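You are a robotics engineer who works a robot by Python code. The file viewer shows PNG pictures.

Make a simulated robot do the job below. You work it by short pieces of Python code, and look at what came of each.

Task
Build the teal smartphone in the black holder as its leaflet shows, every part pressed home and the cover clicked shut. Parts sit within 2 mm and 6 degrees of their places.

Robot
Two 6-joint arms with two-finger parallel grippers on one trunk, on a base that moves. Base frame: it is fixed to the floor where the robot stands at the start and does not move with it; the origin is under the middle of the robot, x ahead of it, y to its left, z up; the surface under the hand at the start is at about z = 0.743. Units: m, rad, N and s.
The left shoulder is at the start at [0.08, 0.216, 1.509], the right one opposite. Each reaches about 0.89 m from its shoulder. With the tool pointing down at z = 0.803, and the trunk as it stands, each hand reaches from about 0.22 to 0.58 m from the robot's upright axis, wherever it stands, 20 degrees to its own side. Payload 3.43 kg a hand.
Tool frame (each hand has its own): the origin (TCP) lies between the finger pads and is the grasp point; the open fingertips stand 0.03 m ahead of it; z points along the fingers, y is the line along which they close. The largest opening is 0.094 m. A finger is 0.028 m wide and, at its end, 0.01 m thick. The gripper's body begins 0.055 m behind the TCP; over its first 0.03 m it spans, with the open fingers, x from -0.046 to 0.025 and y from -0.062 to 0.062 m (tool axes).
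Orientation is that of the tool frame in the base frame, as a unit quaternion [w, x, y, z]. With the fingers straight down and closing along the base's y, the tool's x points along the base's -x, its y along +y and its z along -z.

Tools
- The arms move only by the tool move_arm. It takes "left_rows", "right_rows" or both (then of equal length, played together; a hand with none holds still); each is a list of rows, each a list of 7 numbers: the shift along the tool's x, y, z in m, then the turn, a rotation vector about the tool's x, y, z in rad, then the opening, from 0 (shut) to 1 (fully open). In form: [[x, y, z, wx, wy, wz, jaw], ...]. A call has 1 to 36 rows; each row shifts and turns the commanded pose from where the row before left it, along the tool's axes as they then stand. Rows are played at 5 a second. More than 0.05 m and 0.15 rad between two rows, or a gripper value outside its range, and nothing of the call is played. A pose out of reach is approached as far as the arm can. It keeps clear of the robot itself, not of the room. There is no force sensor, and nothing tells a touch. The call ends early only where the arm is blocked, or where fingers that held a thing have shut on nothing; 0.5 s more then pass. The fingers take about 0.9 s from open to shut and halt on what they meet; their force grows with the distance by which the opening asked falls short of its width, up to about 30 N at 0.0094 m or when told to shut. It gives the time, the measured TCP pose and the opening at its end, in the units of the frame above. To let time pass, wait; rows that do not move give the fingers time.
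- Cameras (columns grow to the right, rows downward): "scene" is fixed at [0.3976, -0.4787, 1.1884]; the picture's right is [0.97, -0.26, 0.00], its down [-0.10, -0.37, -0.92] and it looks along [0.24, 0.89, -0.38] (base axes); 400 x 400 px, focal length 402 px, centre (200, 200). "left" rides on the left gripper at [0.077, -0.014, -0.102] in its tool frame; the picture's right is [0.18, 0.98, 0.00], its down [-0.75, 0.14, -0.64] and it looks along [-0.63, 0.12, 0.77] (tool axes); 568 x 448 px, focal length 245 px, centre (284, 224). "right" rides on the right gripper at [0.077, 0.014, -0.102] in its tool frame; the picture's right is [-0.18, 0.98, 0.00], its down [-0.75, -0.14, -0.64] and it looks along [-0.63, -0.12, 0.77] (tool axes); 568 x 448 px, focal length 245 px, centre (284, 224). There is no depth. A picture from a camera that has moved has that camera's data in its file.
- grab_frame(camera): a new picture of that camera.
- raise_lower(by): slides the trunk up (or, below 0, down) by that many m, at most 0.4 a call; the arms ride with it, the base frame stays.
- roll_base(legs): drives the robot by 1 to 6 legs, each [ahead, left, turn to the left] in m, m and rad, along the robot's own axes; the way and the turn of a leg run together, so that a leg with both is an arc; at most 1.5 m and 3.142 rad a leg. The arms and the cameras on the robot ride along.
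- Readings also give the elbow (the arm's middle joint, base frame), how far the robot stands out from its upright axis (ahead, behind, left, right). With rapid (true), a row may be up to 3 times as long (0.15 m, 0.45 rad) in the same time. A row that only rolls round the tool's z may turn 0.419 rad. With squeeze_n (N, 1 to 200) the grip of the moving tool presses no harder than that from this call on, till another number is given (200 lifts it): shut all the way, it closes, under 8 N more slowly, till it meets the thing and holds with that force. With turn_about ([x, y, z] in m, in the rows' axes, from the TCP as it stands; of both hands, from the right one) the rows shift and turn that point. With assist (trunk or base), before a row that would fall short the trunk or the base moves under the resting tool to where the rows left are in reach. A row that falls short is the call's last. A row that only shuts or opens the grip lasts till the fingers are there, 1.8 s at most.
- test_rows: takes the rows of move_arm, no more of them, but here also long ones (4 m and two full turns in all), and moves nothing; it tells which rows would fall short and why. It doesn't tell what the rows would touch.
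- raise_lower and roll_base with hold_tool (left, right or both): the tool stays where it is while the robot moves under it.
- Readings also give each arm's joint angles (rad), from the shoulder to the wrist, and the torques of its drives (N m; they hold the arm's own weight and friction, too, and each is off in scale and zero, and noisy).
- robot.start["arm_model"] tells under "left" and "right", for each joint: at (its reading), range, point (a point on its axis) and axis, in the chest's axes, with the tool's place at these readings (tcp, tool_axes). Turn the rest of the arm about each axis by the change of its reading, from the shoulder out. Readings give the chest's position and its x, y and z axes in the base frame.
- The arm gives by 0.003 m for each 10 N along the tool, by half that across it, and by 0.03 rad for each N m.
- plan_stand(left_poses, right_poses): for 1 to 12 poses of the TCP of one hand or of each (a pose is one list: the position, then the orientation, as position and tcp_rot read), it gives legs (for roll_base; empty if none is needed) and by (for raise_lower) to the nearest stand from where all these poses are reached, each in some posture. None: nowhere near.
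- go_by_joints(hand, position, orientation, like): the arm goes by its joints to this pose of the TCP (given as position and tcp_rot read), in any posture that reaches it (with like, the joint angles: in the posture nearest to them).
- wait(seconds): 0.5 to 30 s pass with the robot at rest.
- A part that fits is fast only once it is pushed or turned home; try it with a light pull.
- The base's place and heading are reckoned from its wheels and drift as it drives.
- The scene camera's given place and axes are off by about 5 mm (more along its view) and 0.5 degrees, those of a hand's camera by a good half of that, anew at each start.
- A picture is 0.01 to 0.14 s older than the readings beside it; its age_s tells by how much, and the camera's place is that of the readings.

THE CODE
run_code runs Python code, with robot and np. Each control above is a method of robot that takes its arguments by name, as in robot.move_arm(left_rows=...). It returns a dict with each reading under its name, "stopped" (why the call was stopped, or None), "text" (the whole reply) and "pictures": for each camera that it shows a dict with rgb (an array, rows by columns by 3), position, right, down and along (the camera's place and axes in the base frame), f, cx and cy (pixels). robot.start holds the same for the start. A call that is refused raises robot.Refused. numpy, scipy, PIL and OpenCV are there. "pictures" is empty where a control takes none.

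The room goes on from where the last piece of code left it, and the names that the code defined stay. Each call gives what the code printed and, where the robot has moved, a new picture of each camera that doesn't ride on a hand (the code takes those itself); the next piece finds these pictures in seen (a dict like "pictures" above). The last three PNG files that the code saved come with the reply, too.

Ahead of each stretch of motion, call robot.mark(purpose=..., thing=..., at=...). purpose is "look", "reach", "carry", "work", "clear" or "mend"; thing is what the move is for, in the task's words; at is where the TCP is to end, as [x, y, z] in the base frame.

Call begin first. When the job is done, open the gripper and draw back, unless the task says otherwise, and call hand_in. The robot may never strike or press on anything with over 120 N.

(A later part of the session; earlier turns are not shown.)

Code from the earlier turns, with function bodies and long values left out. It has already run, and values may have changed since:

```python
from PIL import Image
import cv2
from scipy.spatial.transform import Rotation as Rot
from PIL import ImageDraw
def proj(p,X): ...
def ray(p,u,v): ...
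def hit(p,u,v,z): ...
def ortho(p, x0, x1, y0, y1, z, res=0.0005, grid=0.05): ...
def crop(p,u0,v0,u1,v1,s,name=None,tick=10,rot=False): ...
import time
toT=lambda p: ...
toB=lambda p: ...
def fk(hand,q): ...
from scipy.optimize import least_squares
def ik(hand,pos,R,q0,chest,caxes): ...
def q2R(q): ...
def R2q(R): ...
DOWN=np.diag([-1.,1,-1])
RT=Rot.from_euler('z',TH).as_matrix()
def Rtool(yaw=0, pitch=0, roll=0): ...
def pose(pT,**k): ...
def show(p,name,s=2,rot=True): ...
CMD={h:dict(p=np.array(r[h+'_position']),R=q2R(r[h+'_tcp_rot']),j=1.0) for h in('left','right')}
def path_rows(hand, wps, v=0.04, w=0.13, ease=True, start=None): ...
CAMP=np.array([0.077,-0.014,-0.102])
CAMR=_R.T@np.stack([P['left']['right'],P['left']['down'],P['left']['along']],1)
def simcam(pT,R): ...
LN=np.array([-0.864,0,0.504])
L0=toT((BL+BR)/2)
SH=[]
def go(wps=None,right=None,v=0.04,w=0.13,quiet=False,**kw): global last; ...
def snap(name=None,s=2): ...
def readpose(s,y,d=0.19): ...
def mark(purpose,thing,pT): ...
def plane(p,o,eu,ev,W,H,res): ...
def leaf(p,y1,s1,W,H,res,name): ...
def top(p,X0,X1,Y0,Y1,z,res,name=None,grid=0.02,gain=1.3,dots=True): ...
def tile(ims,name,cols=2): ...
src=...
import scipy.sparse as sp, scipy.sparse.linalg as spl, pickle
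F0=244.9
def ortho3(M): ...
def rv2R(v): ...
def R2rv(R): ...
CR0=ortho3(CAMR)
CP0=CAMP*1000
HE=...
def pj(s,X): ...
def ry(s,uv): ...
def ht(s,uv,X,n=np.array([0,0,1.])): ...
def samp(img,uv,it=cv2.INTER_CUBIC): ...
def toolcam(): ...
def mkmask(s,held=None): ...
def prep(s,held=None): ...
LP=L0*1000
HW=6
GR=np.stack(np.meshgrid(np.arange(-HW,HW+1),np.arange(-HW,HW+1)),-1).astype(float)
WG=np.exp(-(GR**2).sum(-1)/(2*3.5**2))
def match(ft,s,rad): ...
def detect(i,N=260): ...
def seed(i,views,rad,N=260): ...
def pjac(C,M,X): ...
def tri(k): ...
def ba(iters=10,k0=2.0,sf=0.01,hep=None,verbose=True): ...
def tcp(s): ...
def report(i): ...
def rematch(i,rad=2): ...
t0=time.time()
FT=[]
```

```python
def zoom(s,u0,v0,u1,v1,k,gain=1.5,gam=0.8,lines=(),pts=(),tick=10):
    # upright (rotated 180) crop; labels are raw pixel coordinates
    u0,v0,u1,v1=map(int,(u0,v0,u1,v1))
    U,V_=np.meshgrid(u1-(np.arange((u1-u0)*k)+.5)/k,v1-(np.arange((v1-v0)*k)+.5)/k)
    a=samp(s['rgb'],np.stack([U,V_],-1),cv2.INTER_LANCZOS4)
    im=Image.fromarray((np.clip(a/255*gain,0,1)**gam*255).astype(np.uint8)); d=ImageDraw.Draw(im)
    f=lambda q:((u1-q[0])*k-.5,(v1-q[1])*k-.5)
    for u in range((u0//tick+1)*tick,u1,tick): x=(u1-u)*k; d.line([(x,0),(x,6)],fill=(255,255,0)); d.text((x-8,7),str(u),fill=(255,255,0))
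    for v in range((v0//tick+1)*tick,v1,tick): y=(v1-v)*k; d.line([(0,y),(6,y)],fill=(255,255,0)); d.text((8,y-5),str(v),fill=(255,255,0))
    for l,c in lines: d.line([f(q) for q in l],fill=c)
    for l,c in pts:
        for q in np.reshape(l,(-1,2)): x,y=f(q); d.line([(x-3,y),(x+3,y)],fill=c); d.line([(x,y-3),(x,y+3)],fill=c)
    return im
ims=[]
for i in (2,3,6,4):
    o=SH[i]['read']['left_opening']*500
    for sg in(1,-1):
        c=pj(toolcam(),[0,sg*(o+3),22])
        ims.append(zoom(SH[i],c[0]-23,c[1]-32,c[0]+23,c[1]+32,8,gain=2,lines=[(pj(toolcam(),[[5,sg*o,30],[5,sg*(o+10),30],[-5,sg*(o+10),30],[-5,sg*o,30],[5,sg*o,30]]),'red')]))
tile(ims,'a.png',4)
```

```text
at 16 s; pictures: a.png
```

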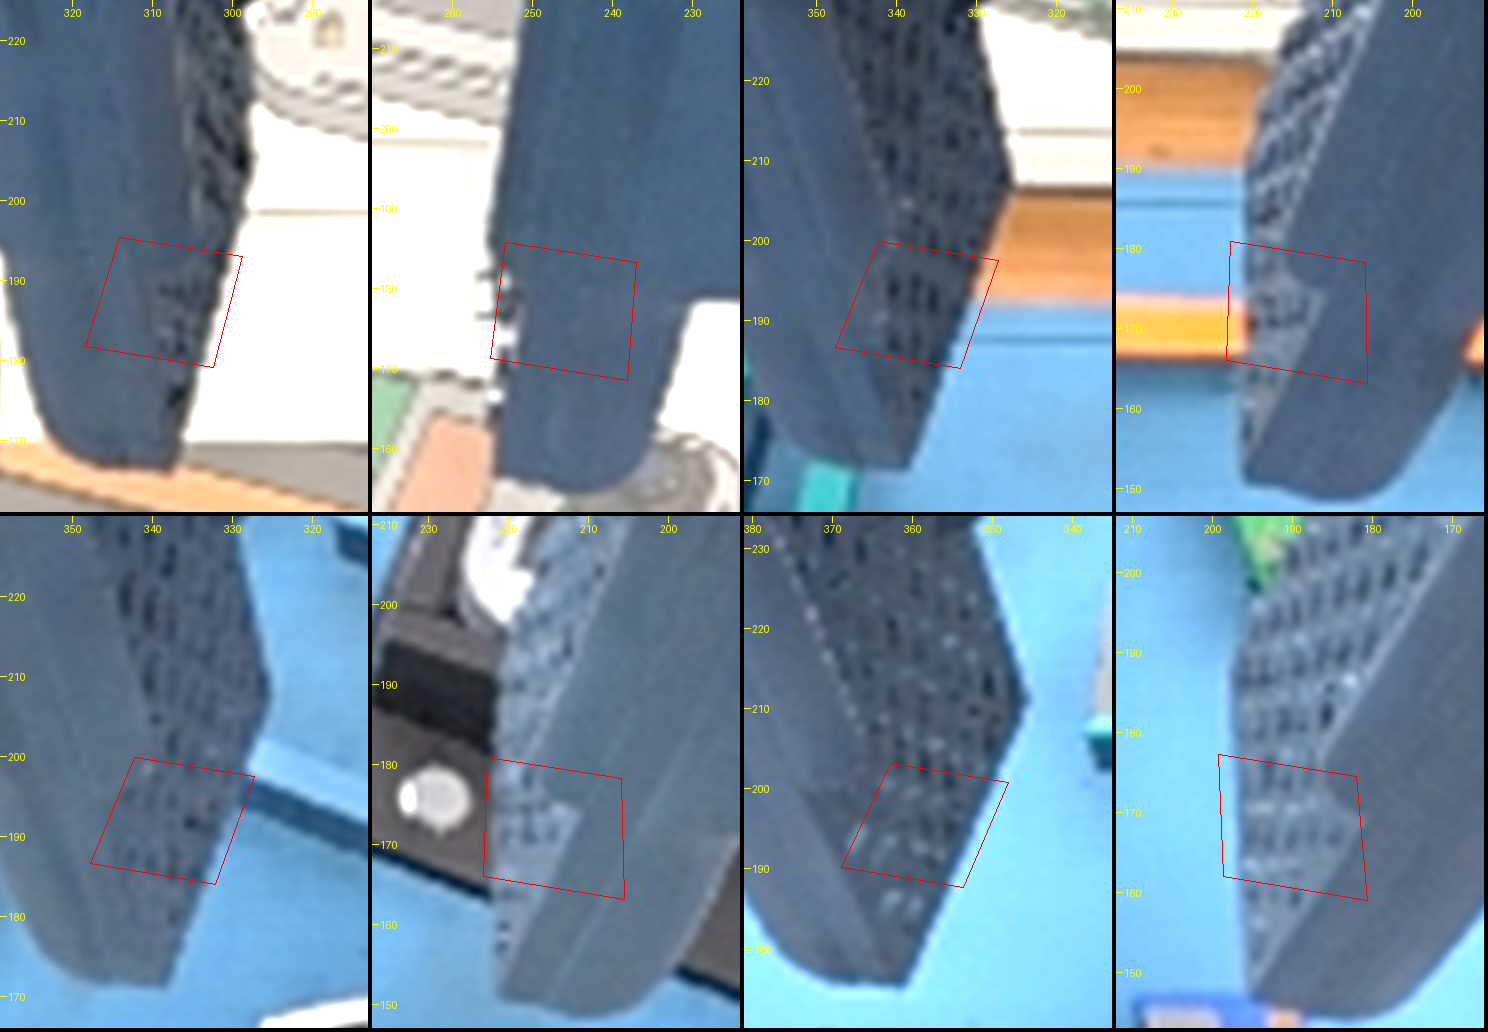

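```python
obs=[(1,1,28.5,307.4,166.2),(1,1,65.7,338.6,171.3),(1,1,93.5,361,175),(-1,1,28.5,297.6,203),(-1,1,65.7,325.4,207),(-1,1,93.5,345.6,211),
(1,-1,28.5,254.5,156.2),(1,-1,65.7,221.2,151),(1,-1,93.5,195.5,147),(-1,-1,65.7,221,189),(-1,-1,93.5,197.5,186)]
for sx in(1,-1):
    f=lambda x:np.concatenate([pj(toolcam(),[x[0],x[1]+sg*(o/2+x[2]),x[3]])-[u,v] for a,sg,o,u,v in obs if a==sx])
    s=least_squares(f,[14*sx,0,0,30]); print(s.x.round(2),s.fun.round(1))
good=[f for f in FT if f['n'][2]==1 and f['nv']>=2 and f['chi']<1.5 and f['cov'][2,2]<0.15]
XX=np.array([f['X'] for f in good])
import matplotlib; matplotlib.use('Agg'); import matplotlib.pyplot as plt
plt.figure(figsize=(15,11)); plt.scatter(-XX[:,1],XX[:,0],c=XX[:,2],vmin=738,vmax=770,cmap='jet',s=12)
for x in XX: plt.text(-x[1],x[0],f'{x[2]-700:.1f}',fontsize=7)
plt.axis('equal'); plt.xlim(-330,150); plt.tight_layout(); plt.savefig('a.png')
```

```text
[14.06 -0.08  1.14 29.65] [ 0.3 -0.3 -0.1 -0.1 -0.1  0.1  0.1  0.6 -0.1  0.  -0.1 -0.4]
[-11.47  -0.07   0.83  29.  ] [ 0.  -0.7  0.1 -0.4  0.3 -1.3 -0.4  1.4  0.   0.9]
Traceback (most recent call last):
  File "code16", line 9, in <module>
    import matplotlib; matplotlib.use('Agg'); import matplotlib.pyplot as plt
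    ^^^^^^^^^^^^^^^^^
ModuleNotFoundError: No module named 'matplotlib'
at 16 s; pictures: none, as the robot has not moved
```

```python
def topv(s,X0,X1,Y0,Y1,z,res,grid=10,gain=1.3,gam=1,lines=(),pts=(),dots=False):
    if isinstance(s,int): s=SH[s]
    Y,X=np.meshgrid(Y1-(np.arange(int((Y1-Y0)/res))+.5)*res,X1-(np.arange(int((X1-X0)/res))+.5)*res)
    a=samp(s['rgb'],np.clip(pj(s,np.stack([X,Y,np.full_like(X,z)],-1)),-50,700),cv2.INTER_LANCZOS4)
    im=Image.fromarray((np.clip(a/255*gain,0,1)**gam*255).astype(np.uint8)); d=ImageDraw.Draw(im)
    if grid:
        ys=np.arange(np.ceil(Y0/grid)*grid,Y1,grid)
        for x in np.arange(np.ceil(X0/grid)*grid,X1,grid):
            r=(X1-x)/res; d.line([(0,r),(8,r)],fill=(255,255,0)); d.text((10,r-5),f'{x:.0f}',fill=(255,255,0))
            if dots:
                for y in ys: c=(Y1-y)/res; d.point([(c,r),(c-1,r),(c,r-1),(c-1,r-1)],fill=(255,255,0))
        for y in ys: c=(Y1-y)/res; d.line([(c,0),(c,8)],fill=(255,255,0)); d.text((c-9,10),f'{y:.0f}',fill=(255,255,0))
    def f(q):
        q=ht(s,pj(s,q),float(z)); return ((Y1-q[1])/res-.5,(X1-q[0])/res-.5)
    for l,c in lines: d.line([f(q) for q in l],fill=c)
    for l,c,*tx in pts:
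        for q in np.reshape(l,(-1,3)):
            x,y=f(q); d.line([(x-3,y),(x+3,y)],fill=c); d.line([(x,y-3),(x,y+3)],fill=c)
            if tx: d.text((x+2,y+1),tx[0],fill=c)
    return im
def heights(i,X0,X1,Y0,Y1,res,mx=0.15):
    pts=[(FT[k]['X'],'yellow',f"{FT[k]['X'][2]-700:.1f}") for k in SH[i]['obs'] if FT[k]['n'][2]==1 and FT[k]['chi']<1.5 and FT[k]['cov'][2,2]<mx]
    keep=[]
    for q in pts:
        if all(np.linalg.norm(q[0]-k[0])>res*16 for k in keep): keep.append(q)
    return topv(i,X0,X1,Y0,Y1,745,res,20,pts=keep)
heights(4,560,860,-130,300,0.29).save('a.png')
tile([topv(i,595,680,5,165,764,0.105) for i in(4,5)],'b.png',1)
heights(5,550,800,50,300,0.22).save('c.png')
```

```text
at 16 s; pictures: a.png, b.png, c.png
```

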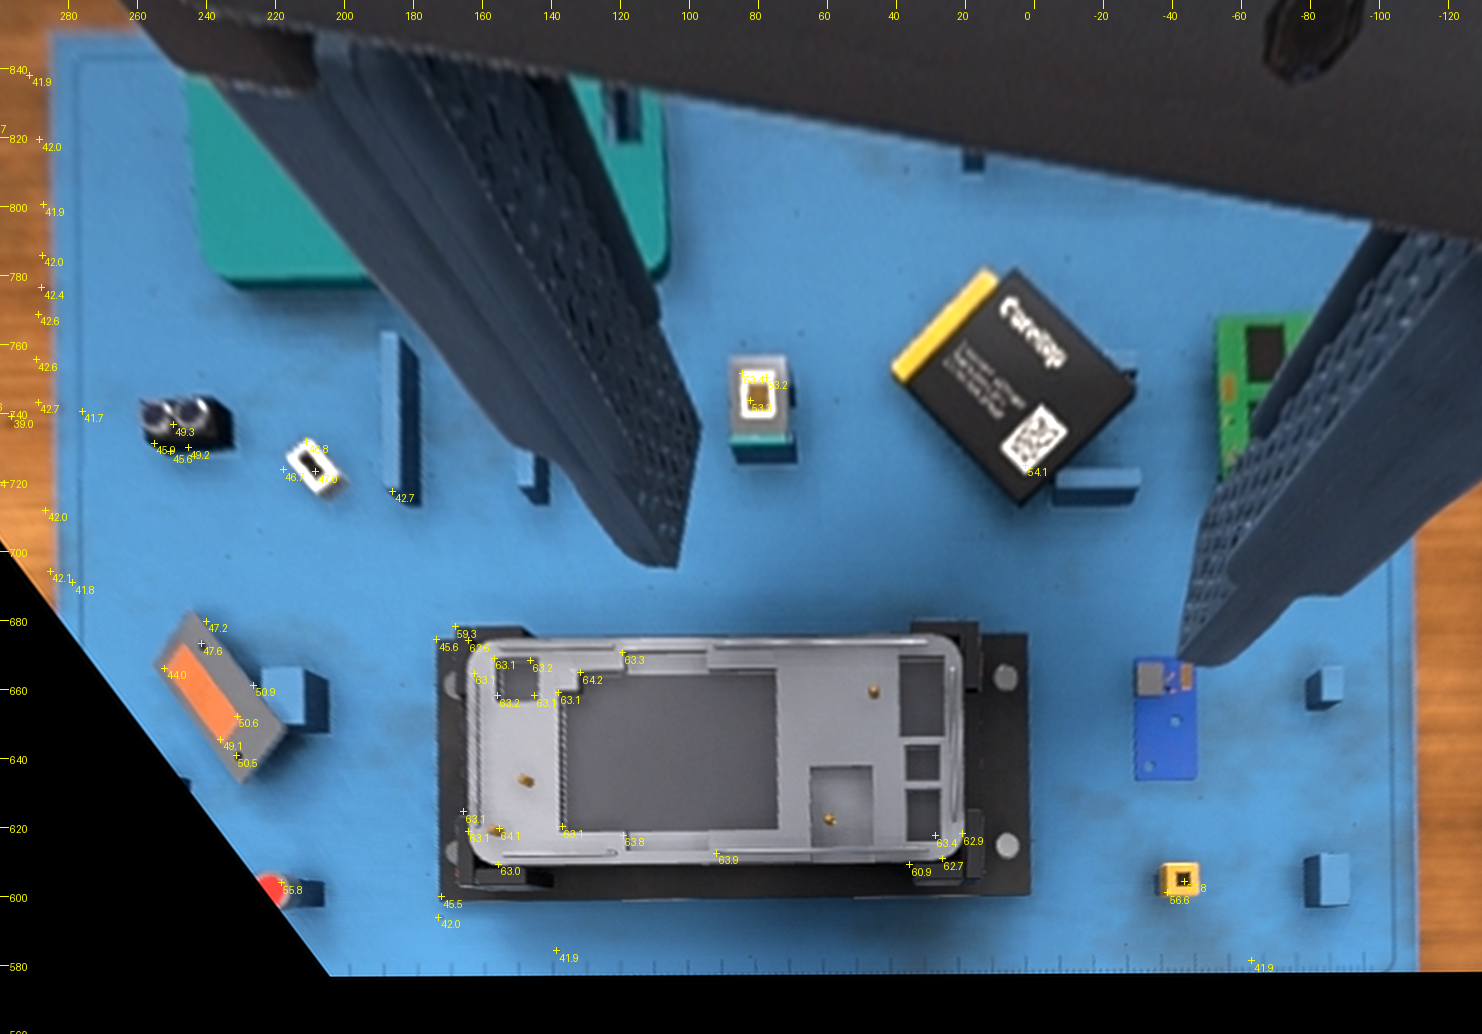

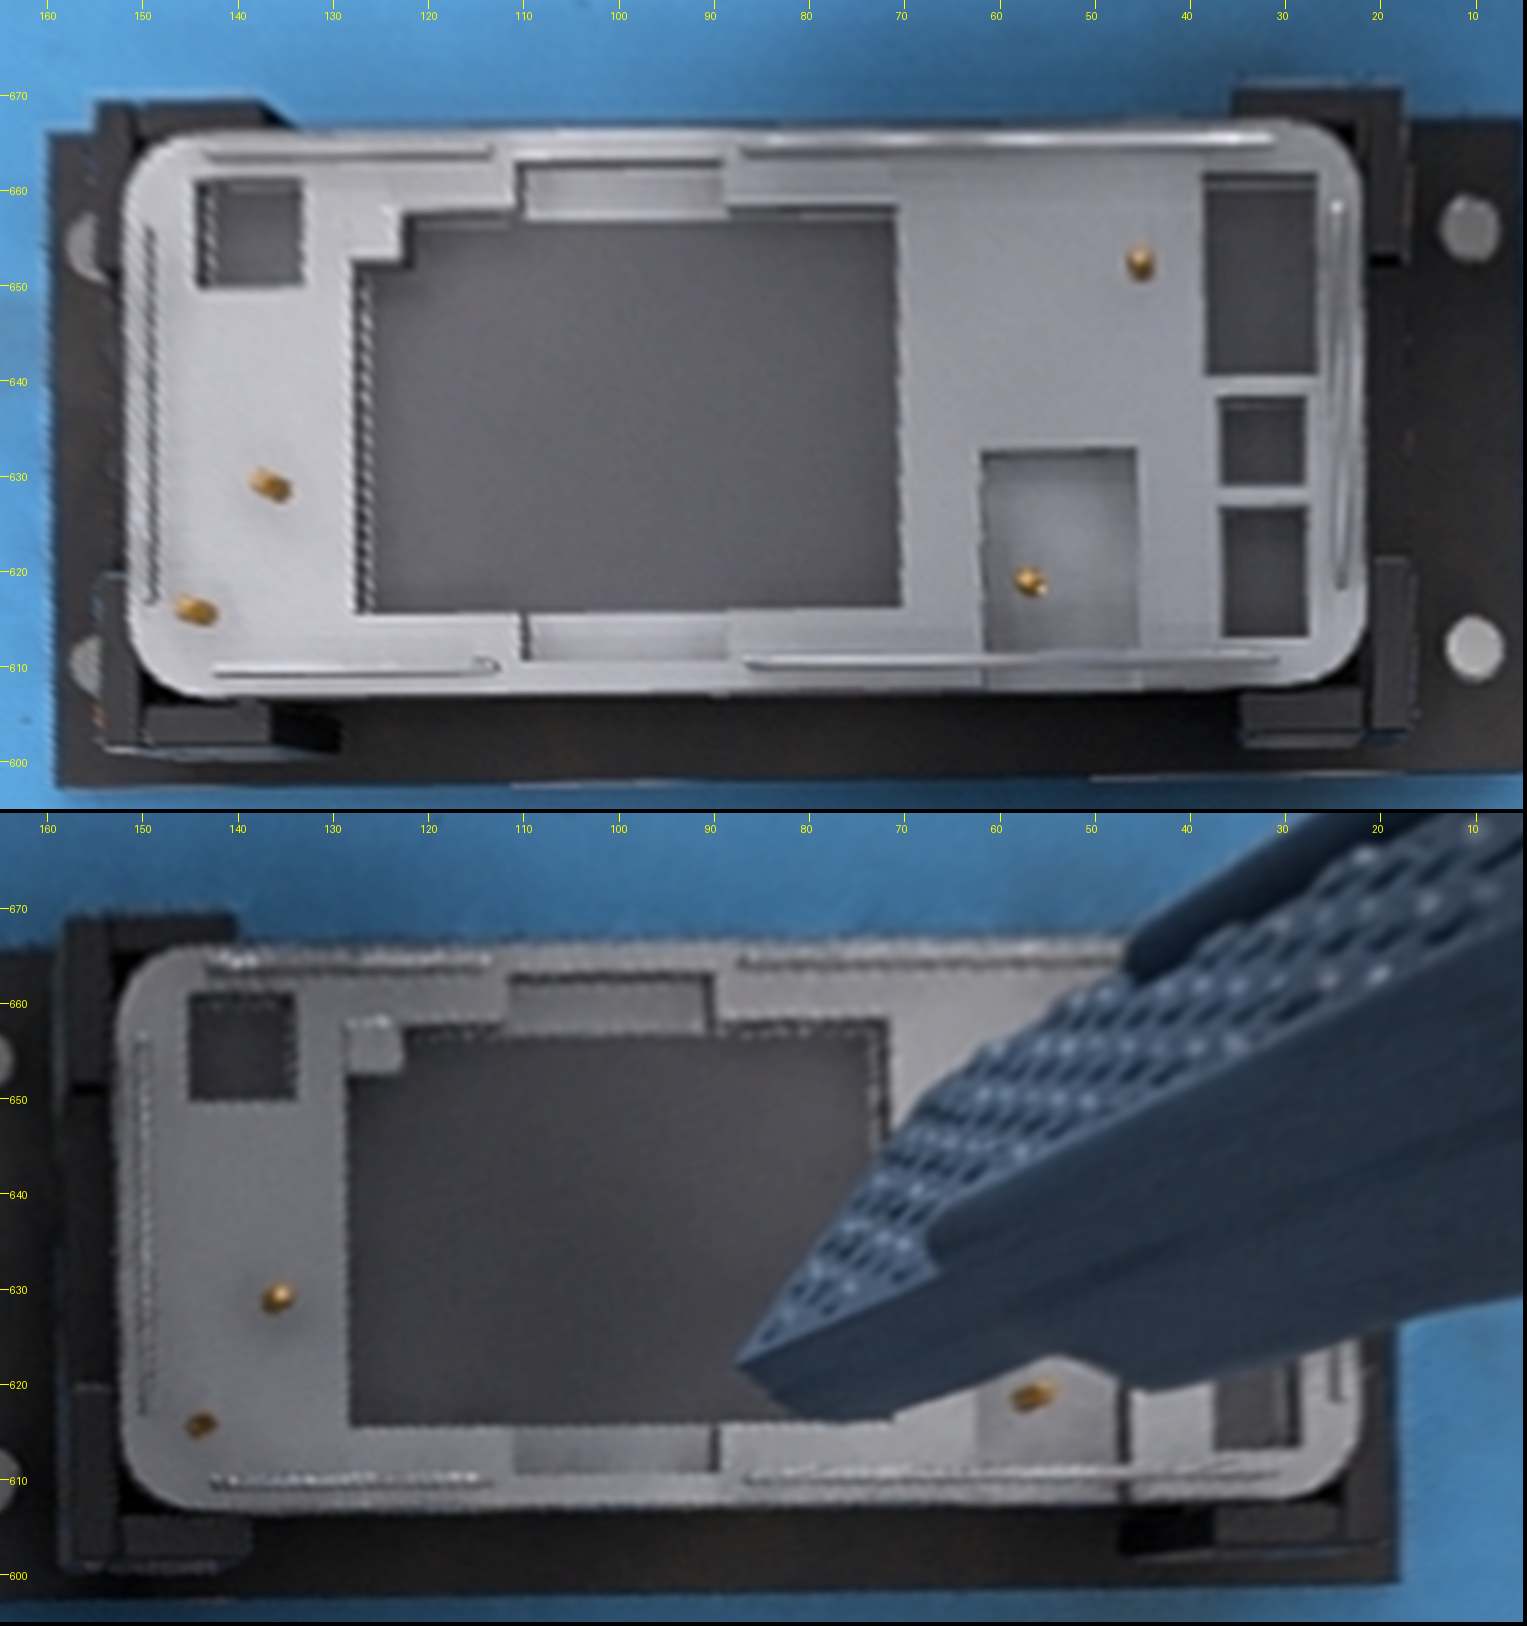

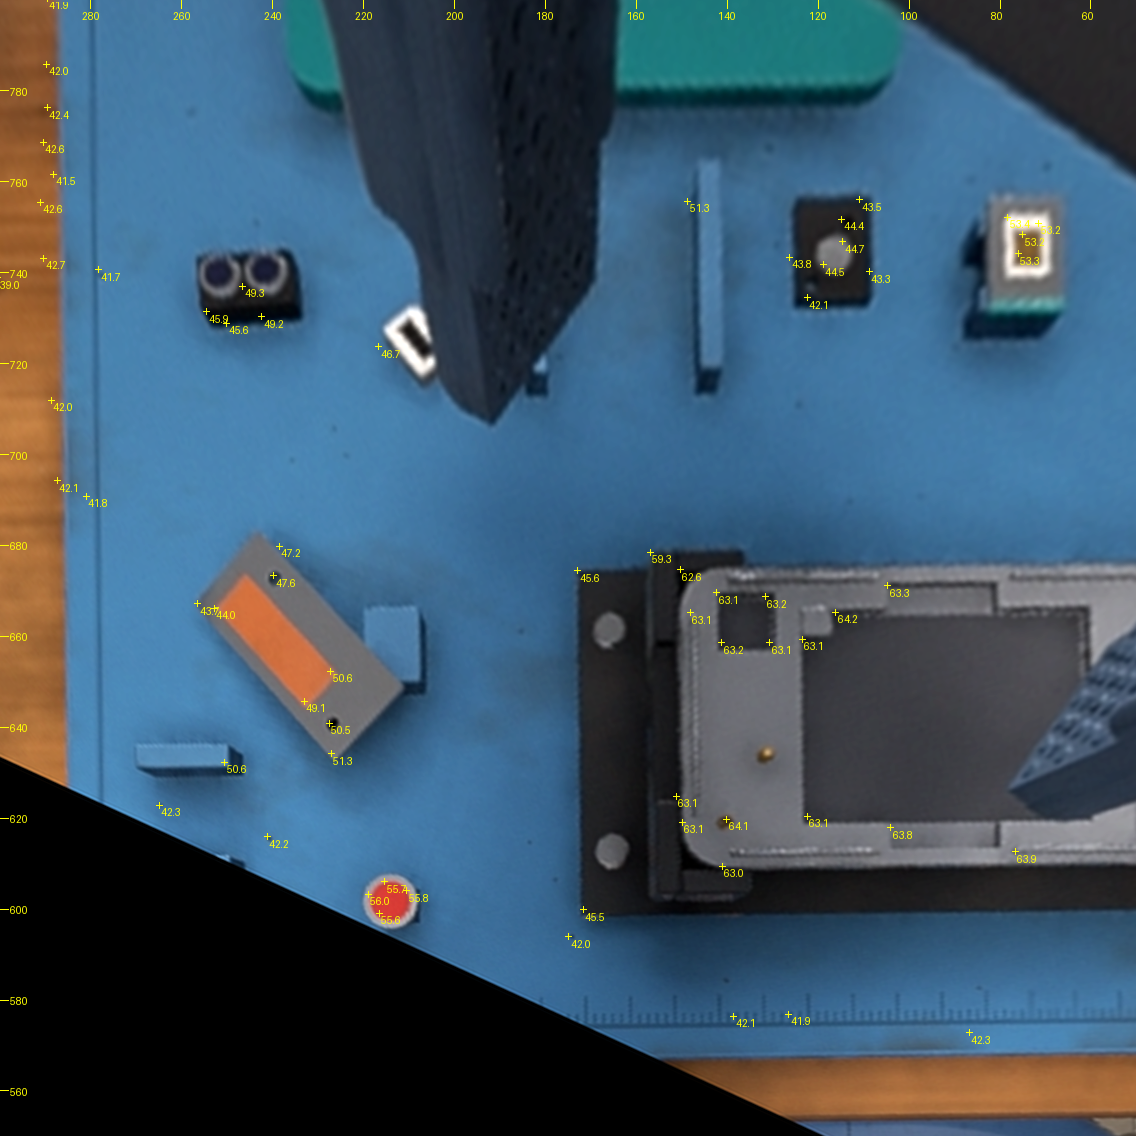

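```python
src2=r'''
def Rz(deg): return rv2R([0,0,np.radians(deg)])
def edgepts(s,A,B,rad=1.5,pol=0,trim=1.2,usemask=True,col=None):
    a,b=pj(s,A),pj(s,B); L=np.linalg.norm(b-a)
    if L<2*trim+0.5: return None
    t=np.linspace(trim/L,1-trim/L,max(2,int(L-2*trim)+1)); q=pj(s,A+t[:,None]*(B-A)); e=(b-a)/L; n=np.array([-e[1],e[0]])
    o=np.arange(-rad-.5,rad+.51,0.125)
    pr=samp(s['im'],q[:,None,:]+o[None,:,None]*n); g=pr[:,8:]-pr[:,:-8]; o=o[4:-4]
    if col is not None: g=g@np.array(col,float); g=g*pol if pol else np.abs(g)
    else: g=g.mean(2)*pol if pol else np.linalg.norm(g,axis=2)
    g=cv2.GaussianBlur(g.astype(np.float32),(7,1),1.5,borderType=cv2.BORDER_REPLICATE)
    k=g.argmax(1); ok=(k>0)&(k<len(o)-1)&(g.max(1)>2.5)&(q[:,0]>2)&(q[:,0]<566)&(q[:,1]>2)&(q[:,1]<446)
    if usemask: ok&=samp(s['mask'],q[None],cv2.INTER_NEAREST)[0]>0
    k=np.clip(k,1,len(o)-2); i=np.arange(len(k)); y0,y1,y2=g[i,k-1],g[i,k],g[i,k+1]
    off=o[k]+0.125*0.5*(y0-y2)/np.minimum(y0-2*y1+y2,-1e-6)
    return t[ok],(q+off[:,None]*n)[ok],n
def efit(model,x0,sig,rads=(2,1.2,1.0),verbose=True,**kw):
    # model(x) -> list of (view, A, B, pol); pol +1: brighter on the outside of a counter-clockwise (from above) outline
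    x0=np.array(x0,float); x=x0.copy(); sig=np.array(sig,float); gv=lambda v: SH[v] if isinstance(v,(int,np.integer)) else v
    for rad in rads:
        E=[edgepts(gv(v),np.array(A,float),np.array(B,float),rad,pol,**kw) for v,A,B,pol in model(x)]
        def parts(x):
            return [np.zeros(0) if e is None else (pj(gv(v),np.array(A)+e[0][:,None]*(np.array(B)-np.array(A)))-e[1])@e[2]/0.2 for (v,A,B,pol),e in zip(model(x),E)]
        s=least_squares(lambda x:np.concatenate(parts(x)+[(x-x0)/sig]),x,loss='soft_l1'); x=s.x
    sd=np.sqrt(np.diag(np.linalg.pinv(s.jac.T@s.jac)))
    if verbose:
        print('fit',x.round(2),'sd',sd.round(2)); print('   edge res px',[(round(float(np.median(r)*0.2),2),len(r)) if len(r) else None for r in parts(x)])
    return x
def rect(X,Y,yaw,L,W,z):
    # counter-clockwise from above; edges: 0 = +x side, 1 = +y side, 2 = -x side, 3 = -y side
    return np.array([[L/2,-W/2,0],[L/2,W/2,0],[-L/2,W/2,0],[-L/2,-W/2,0],[L/2,-W/2,0]])@Rz(yaw).T+[X,Y,z]
def silh(v,topP,botP,pol=0,which=None):
    s=SH[v] if isinstance(v,(int,np.integer)) else v; out=[]
    for k in (which if which is not None else range(len(topP)-1)):
        n=np.cross(topP[k+1]-topP[k],topP[k]-botP[k]); Pp=botP if (s['C']-topP[k])@n>0 else topP
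        out.append((v,Pp[k],Pp[k+1],pol))
    return out
def boxlines(tp,bt,c='red'): return [(tp,c),(bt,'lime')]
def localize(i,held=None,verbose=True):
    s=SH[i]; prep(s,held)
    for rad,ks in((5,(20,8,4,2)),(2,(3,2,2))):
        s['obs']={}
        for k,ft in enumerate(FT):
            if ft['nv']>=2 and ft['chi']<2.5 and ft.get('t0',0)<=i<=ft.get('t1',1e9):
                m=match(ft,s,rad)
                if m: s['obs'][k]=m
        K=list(s['obs']); X=np.array([FT[k]['X'] for k in K]); cv=np.array([FT[k]['cov'] for k in K]); U=np.array([s['obs'][k][0] for k in K]); W=np.array([s['obs'][k][1] for k in K])
        for kk in ks:
            uv,JX,Jw,_=pjac(np.tile(s['C'],(len(K),1)),np.tile(s['M'],(len(K),1,1)),X)
            S=np.linalg.inv(W.transpose(0,2,1)@W)+JX@cv@JX.transpose(0,2,1); W2=np.linalg.cholesky(np.linalg.inv(S)).transpose(0,2,1)
            r=(W2@(U-uv)[...,None])[...,0]; e=np.linalg.norm(r,axis=1); w=1/np.sqrt(1+(e/kk)**2)
            A=((W2@np.concatenate([-JX,Jw],2))*w[:,None,None]).reshape(-1,6); H=A.T@A+np.diag([1,1,1,2e5,2e5,2e5]); d=np.linalg.solve(H,A.T@(r*w[:,None]).ravel())
            s['C']=s['C']+d[:3]; s['M']=rv2R(d[3:])@s['M']
    if verbose:
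        p,R=tcp(s); l=p+R[:,2]*30-s['C']; Jt=np.c_[np.eye(3),-np.array([[0,-l[2],l[1]],[l[2],0,-l[0]],[-l[1],l[0],0]])]
        report(i); print('    tip',(p+R[:,2]*TIP).round(2),'sd',np.sqrt(np.diag(Jt@np.linalg.inv(H)@Jt.T)).round(2),'ypr',ypr(R).round(2),'med e',np.median(e).round(2))
TIP=29.8
def ypr(R):
    a=Rot.from_matrix(R@DOWN).as_euler('ZYX',degrees=True); return np.array([a[0],-a[1],a[2]])
def look(name=None,held=None,n=3):
    p=snap(); 
    if n>1:
        qs=[robot.grab_frame(camera='left')['pictures']['left'] for _ in range(n)]
        for k in('position','right','down','along'): p[k]=qs[-1][k]
        p['rgb']=np.round(np.mean([q['rgb'] for q in qs[-2:]],0)).astype(np.uint8)
    localize(len(SH)-1,held)
    if name: show(p,name)
    return p
'''
exec(src2); open('vis2.py','w').write(src2)
def m(x):
    out=[]
    for v in(4,5,6): out+=silh(v,rect(*x[:5],x[5]),rect(*x[:5],741.9),1)
    return out
RC=efit(m,[734.5,243.5,95,20.5,11,748.5],[3,3,5,2,2,1])
tile([topv(v,720,750,226,262,748,0.07,5,gain=2,gam=.7,lines=boxlines(rect(*RC[:5],RC[5]),rect(*RC[:5],741.9)) if k else ()) for k in(0,1) for v in(4,5,6)],'a.png',3)
# frame: outline and pockets share yaw and deck height
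PK0=dict(rear=[651.5,32.6,21.6,11.8],front=[634,32.4,9.6,9.2],ear=[620.2,32.2,13.9,9.2],motor=[656,139.4,11.5,11.5],batt=[637.5,99.5,42.8,57.5])
def m(x):
    out=[]
    for a,k in enumerate(PK0):
        q=x[2+4*a:6+4*a]; r_=rect(q[0],q[1],x[0],q[2],q[3],x[1])
        for v in(4,5):
            for e in range(4): out.append((v,r_[e],r_[e+1],1))
    return out
x=efit(m,[0.6,763.1]+sum(PK0.values(),[]),[1,1]+[2]*20,rads=(1.2,1,1))
PK={k:x[2+4*a:6+4*a] for a,k in enumerate(PK0)}; FY,FZ=x[:2]
tile([topv(i,595,680,5,165,FZ,0.105,lines=[(rect(q[0],q[1],FY,q[2],q[3],FZ),'red') for q in PK.values()]) for i in(4,5)],'b.png',1)
```

```text
fit [735.   244.79  94.11  20.29   8.39 749.53] sd [0.06 0.04 0.36 0.09 0.13 0.19]
   edge res px [(1.22, 2), (0.23, 19), (0.54, 6), (-0.18, 8), (0.24, 6), (0.25, 25), (-0.07, 6), (-0.36, 11), (-0.17, 9), (-0.29, 27), (-0.3, 9), (0.15, 10)]
fit [  0.74 763.14 651.55  32.67  21.51  11.89 633.95  32.41   9.62   9.12 620.14  32.21  13.9    9.09 655.84 139.38  11.6   11.47 637.23  99.58  42.7   57.67] sd [0.03 0.03 0.03 0.02 0.06 0.05 0.03 0.03 0.06 0.06 0.02 0.02 0.05 0.04 0.03 0.02 0.05 0.05 0.02 0.01 0.03 0.03]
   edge res px [(-0.03, 14), (0.01, 27), (-0.0, 15), (-0.01, 27), None, None, None, None, (-0.01, 11), (0.0, 13), (-0.01, 11), (0.01, 13), None, None, None, None, (0.01, 12), (0.05, 22), (-0.02, 12), (0.05, 22), None, (-0.2, 7), (0.06, 8), (-0.1, 9), (-0.08, 13), (0.03, 14), (-0.04, 14), (-0.03, 14), (0.04, 13), (-0.04, 13), (0.02, 14), (0.04, 13), (-0.08, 40), (-0.01, 59), (0.02, 87), (-0.01, 63), (0.06, 37), (0.03, 60), (0.02, 75), (-0.3, 2)]
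at 16 s; pictures: a.png, b.png
```

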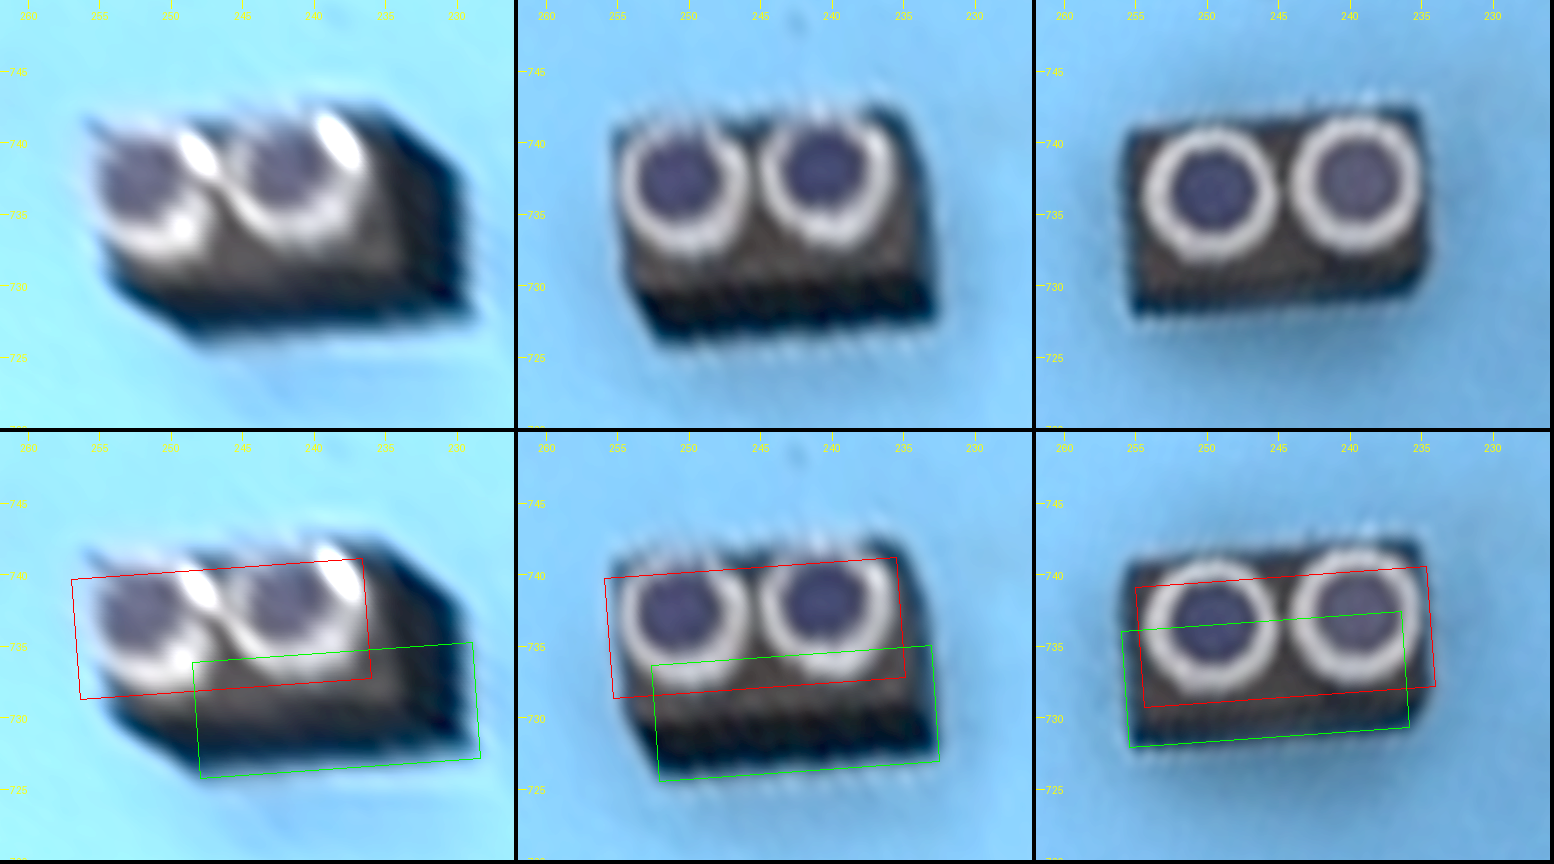

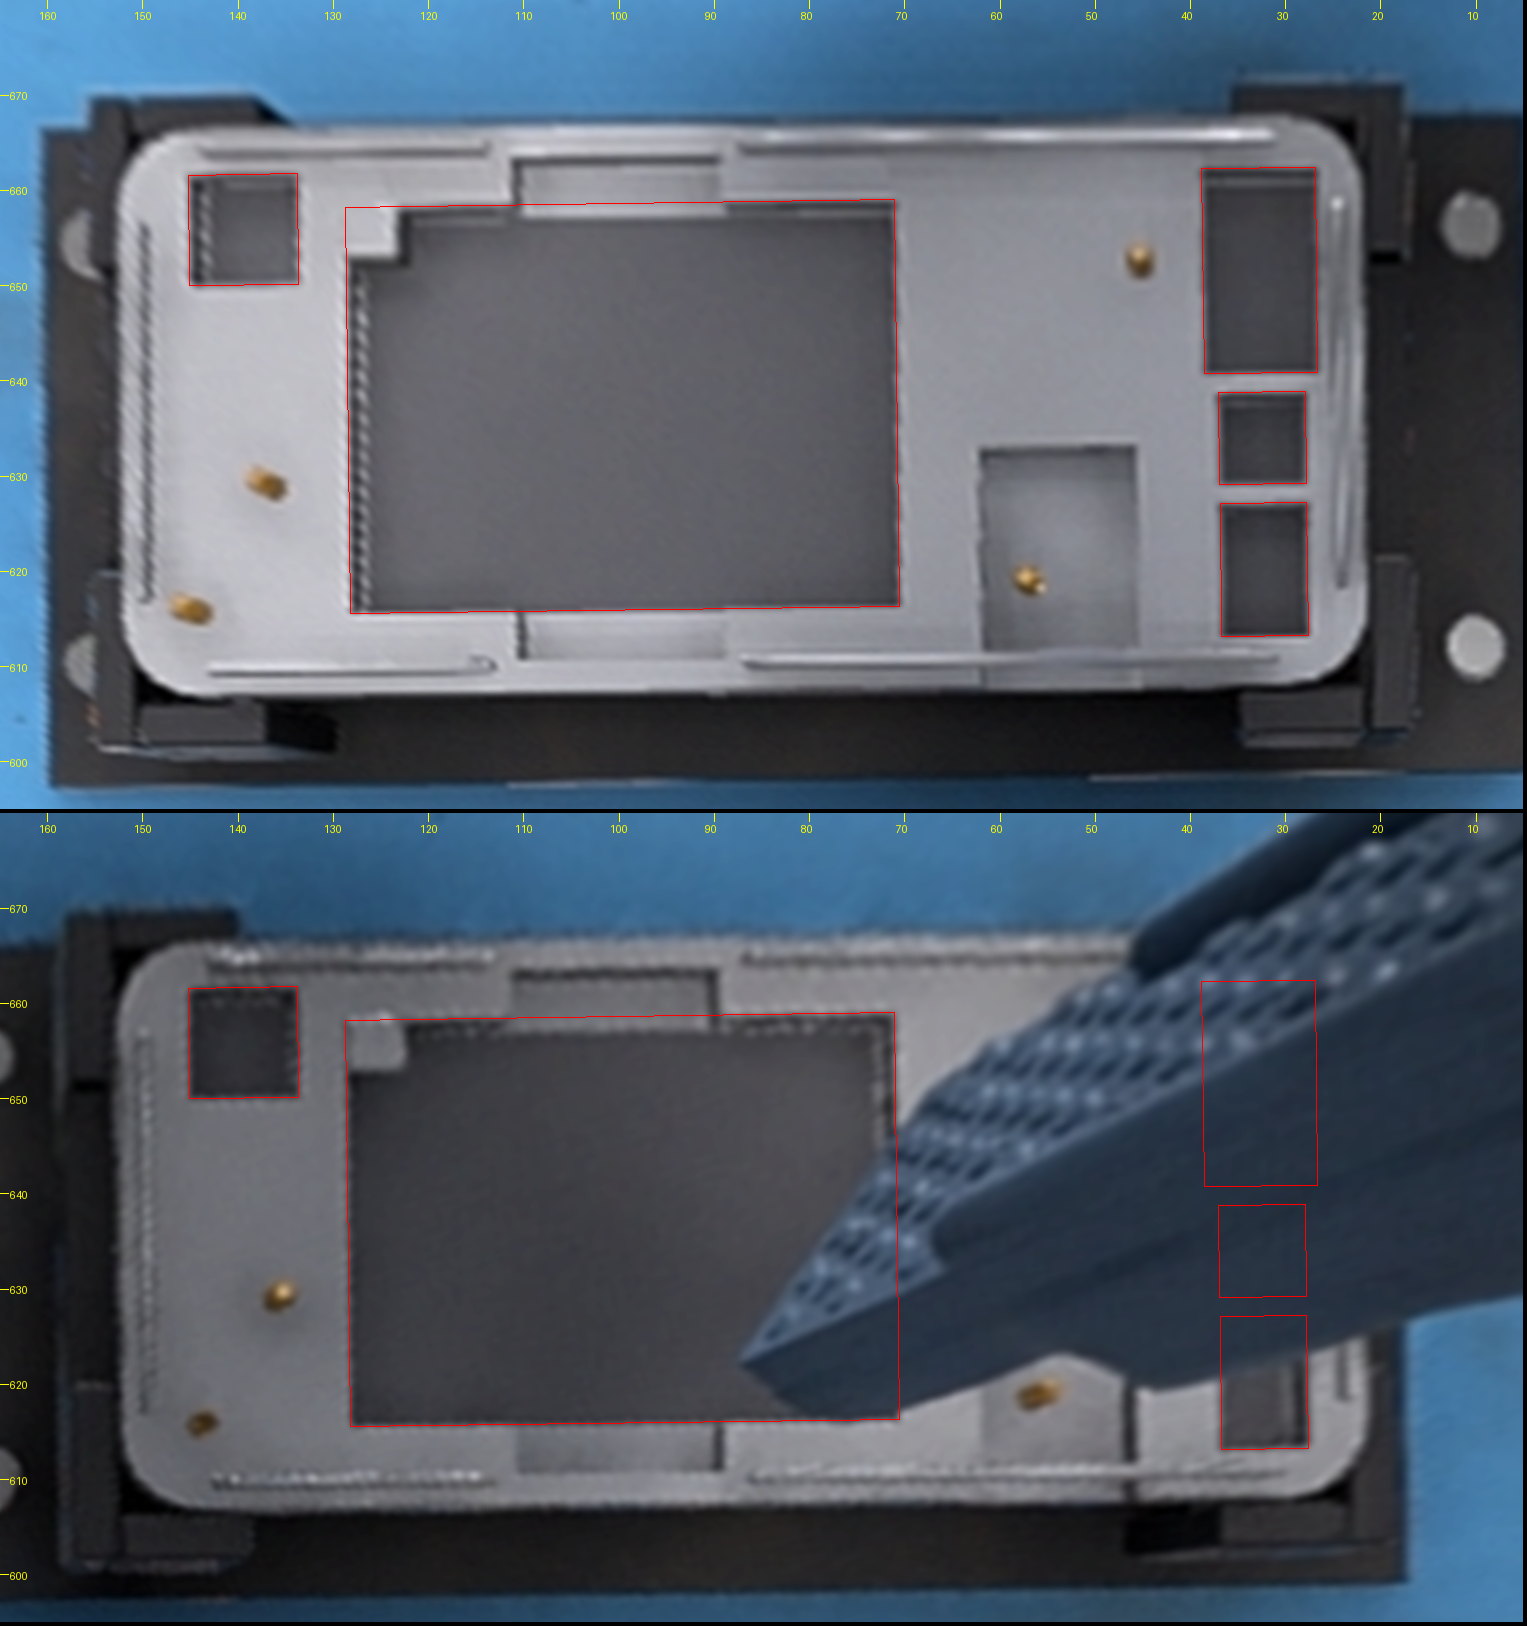

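```python
src3=r'''
def RR(yaw=0,pitch=0,roll=0): return RT.T@Rtool(yaw,pitch,roll)
def tip(s):
    p,R=tcp(s); return p+R[:,2]*TIP,R
def learn(s,a=1.,ar=None):
    t,R=tip(s); ar=a if ar is None else ar
    OFF['p']=OFF['p']*(1-a)+a*(t-(s['pc']+s['Rc'][:,2]*TIP)); OFF['r']=OFF['r']*(1-ar)+ar*R2rv(R@s['Rc'].T)
def WP(t,R,mm=None,v=None):
    Rc=rv2R(-OFF['r'])@R; p=np.array(t,float)-OFF['p']-Rc[:,2]*TIP
    w=(p/1000,RT@Rc,None if mm is None else mm/94.)
    return w if v is None else w+(v/1000,)
def mk(purpose,thing,t,R=None): mark(purpose,thing,(np.array(t,float)-(R[:,2] if R is not None else np.array([0,0,-1.]))*TIP)/1000)
def jaw(mm,**k): return go([(None,None,mm/94.)],**k)
def rel(d,mm=None,v=None,rot=None):
    R=RT.T@CMD['left']['R']; t=toT(CMD['left']['p'])*1000+R[:,2]*TIP+np.array(d,float)
    if rot is not None: R=rv2R(np.radians(rot))@R
    w=((t-R[:,2]*TIP)/1000,RT@R,None if mm is None else mm/94.)
    return w if v is None else w+(v/1000,)
def near(s,k=8,hw=60,hh=45,lines=(),pts=(),gain=1.6,c=None):
    c=pj(toolcam(),[0,0,30]) if c is None else pj(s,c)
    return zoom(s,c[0]-hw,c[1]-hh,c[0]+hw,c[1]+hh,k,gain=gain,lines=[(pj(s,l),col) for l,col in lines],pts=[(pj(s,l),col) for l,col in pts])
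def fingers(s=None,t=None,R=None,o=None):
    if s is not None: t,R=tip(s); o=s['read']['left_opening']*1000
    return [(np.array([[14,sg*o/2,0],[14,sg*(o/2+10),0],[-14,sg*(o/2+10),0],[-14,sg*o/2,0],[14,sg*o/2,0]])@R.T+t,'orange') for sg in(1,-1)]
def gone(X,Y,rad,zmin=742.6):
    # features round here are no longer valid from the next shot on
    n=0
    for f in FT:
        if np.hypot(f['X'][0]-X,f['X'][1]-Y)<rad and f['X'][2]>zmin and 't1' not in f: f['t1']=len(SH)-1; n+=1
    return n
'''
exec(src3); open('vis3.py','w').write(src3)
OFF=dict(p=np.zeros(3),r=np.zeros(3)); learn(SH[5]); learn(SH[6],.5); print(OFF)
R=RR(-85.9); t=[736.1,244.9,757]
mk('reach','rear camera module',[736.1,244.9,744.6])
go([WP([734,243.5,775],R,26,30),WP(t,R,22,12)])
s=look('a.png')
tile([topv(s,715,757,222,268,747.6,0.06,5,gain=2,gam=.7,lines=l) for l in ((),boxlines(rect(736.1,244.9,94.1,20.9,11.2,747.6),rect(736.1,244.9,94.1,20.9,11.2,741.9))+fingers(s))],'b.png')
```

```text
{'p': array([-2.10073806, -1.04576781, -0.86259545]), 'r': array([ 0.00068412,  0.00343908, -0.00379919])}
left t 17.9 n 5 T [0.7361 0.2451 0.7874] err mm [-2.  -0.9 -0.3] deg [-0.05  0.12  0.14] open 0.0205  
shot 7
7 111 tcp [735.66 243.9  786.92] -read [-0.13 -0.74 -0.51] -cmd [-2.43 -2.06 -0.74] rot-cmd [0.17 0.02 0.08]
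    tip [735.76 243.97 757.12] sd [0.04 0.02 0.04] ypr [-85.6   -0.12   0.18] med e 0.79
at 18 s; pictures: scene, a.png, b.png
```

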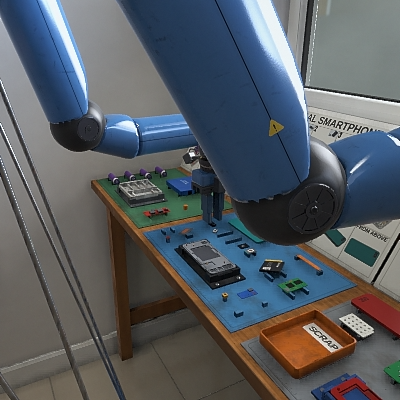

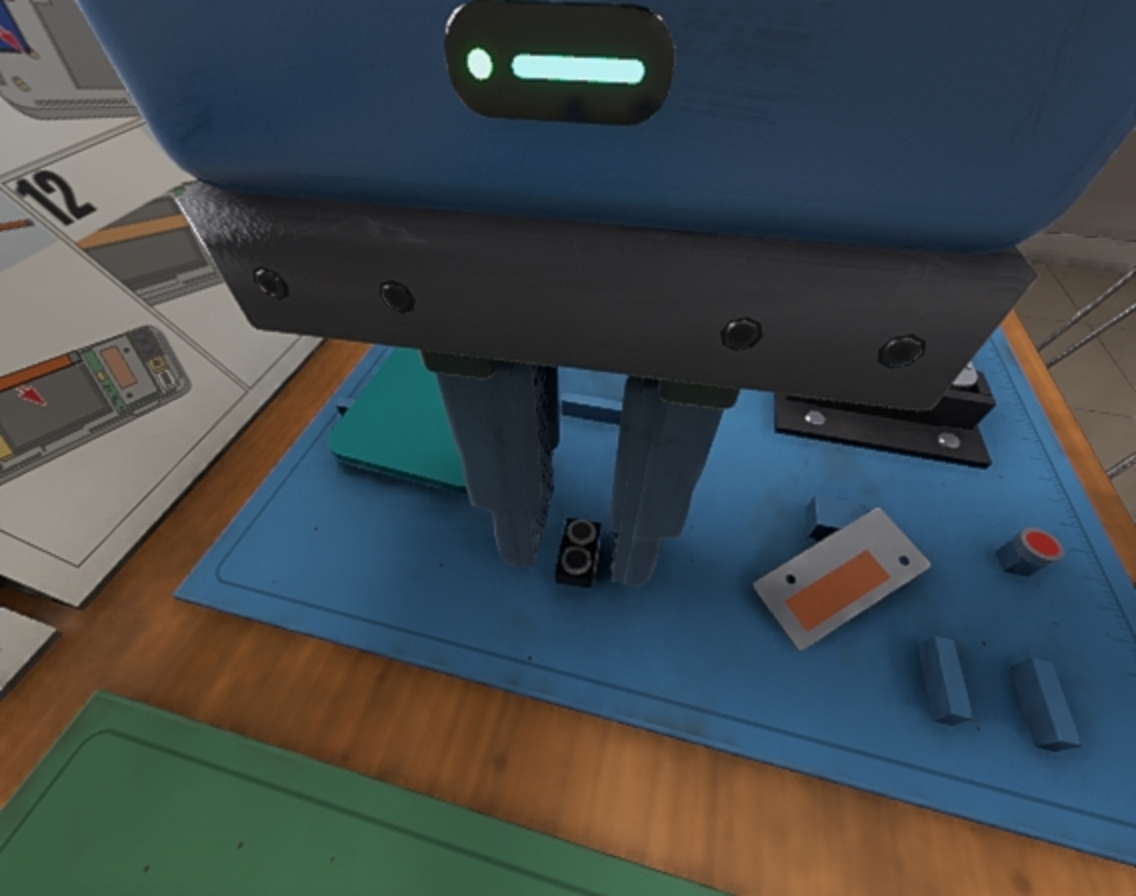

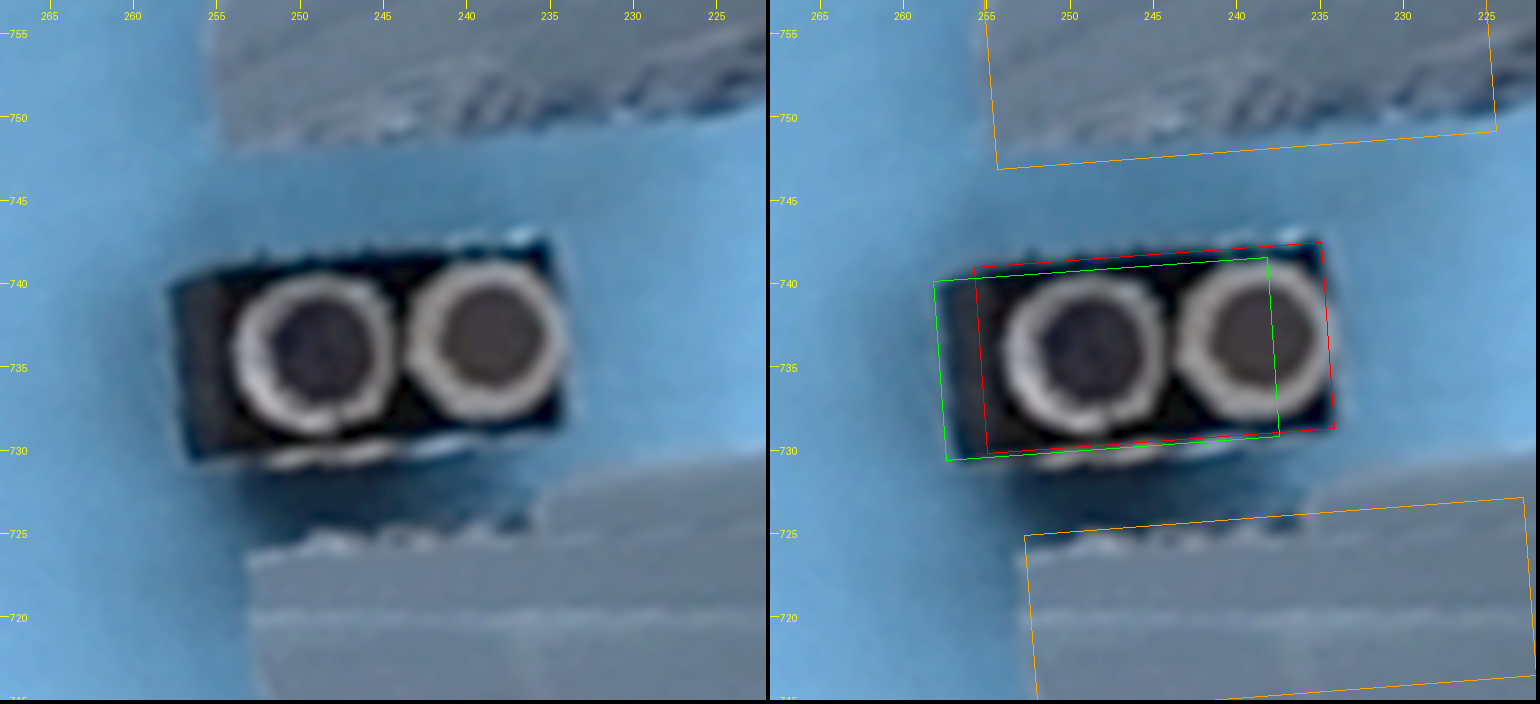

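```python
seed(7,[3,4,5,6,7,2],2,120); ba(6)
def m(x):
    out=[]
    for v,wh in((4,[1,2]),(5,[1,2]),(6,[0,1]),(7,[0,1,3])): out+=silh(v,rect(*x[:5],x[5]),rect(*x[:5],741.9),1,wh)
    return out
RC=efit(m,[736.1,244.9,94.1,20.9,11.2,747.6],[1,1,2,1,1,.3],rads=(1.2,1,1),col=[-.5,0,1])
report(7); learn(SH[7])
go([WP([RC[0],RC[1],744.7],RR(RC[2]-180),20,6)])
s=look()
r=jaw(0,squeeze_n=8)
s2=look(held=[-12,12,-6,6,24,34])
bl=boxlines(rect(*RC[:5],RC[5]),rect(*RC[:5],741.9))
tile([near(q,10,38,36,lines=l,gain=2) for l in((),bl) for q in(s,s2)],'a.png')
```

```text
obs 1995 med e 0.37 px 0.049 out 0.01 HE [  75.43  -10.08 -100.46] [0.38 0.41 0.39] [-0.09  0.03  0.11] f 244.9 0.01
fit [736.54 245.09  94.62  19.95  11.09 747.6 ] sd [0.03 0.04 0.22 0.09 0.06 0.3 ]
   edge res px [(0.37, 18), (0.47, 8), (0.34, 24), (-0.2, 8), (-0.06, 12), (-0.2, 26), (0.03, 16), (-0.17, 26), (-0.0, 26)]
7 191 tcp [735.71 244.2  787.04] -read [-0.08 -0.44 -0.39] -cmd [-2.39 -1.77 -0.62] rot-cmd [0.14 0.03 0.04]
left t 18.9 n 3 T [0.7378 0.2465 0.7748] err mm [-1.1 -0.3 -0.3] deg [ 0.05 -0.04 -0.12] open 0.0205  
shot 8
8 156 tcp [736.87 245.47 774.33] -read [ 0.02 -0.78 -0.93] -cmd [-2.05 -1.4  -0.79] rot-cmd [ 0.23 -0.08 -0.21]
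    tip [736.93 245.51 744.53] sd [0.02 0.01 0.02] ypr [-85.63  -0.08   0.12] med e 0.64
left t 20.2 n 1 T [0.7381 0.2466 0.7749] err mm [-0.9 -0.3 -0.2] deg [ 0.05 -0.04 -0.12] open 0.0117  
shot 9
9 158 tcp [736.44 245.94 774.09] -read [-0.03 -0.8  -1.05] -cmd [-2.48 -0.92 -1.04] rot-cmd [ 0.23 -0.05 -0.22]
    tip [736.48 245.99 744.29] sd [0.02 0.01 0.02] ypr [-85.64  -0.09   0.09] med e 0.64
at 20 s; pictures: scene, a.png
```

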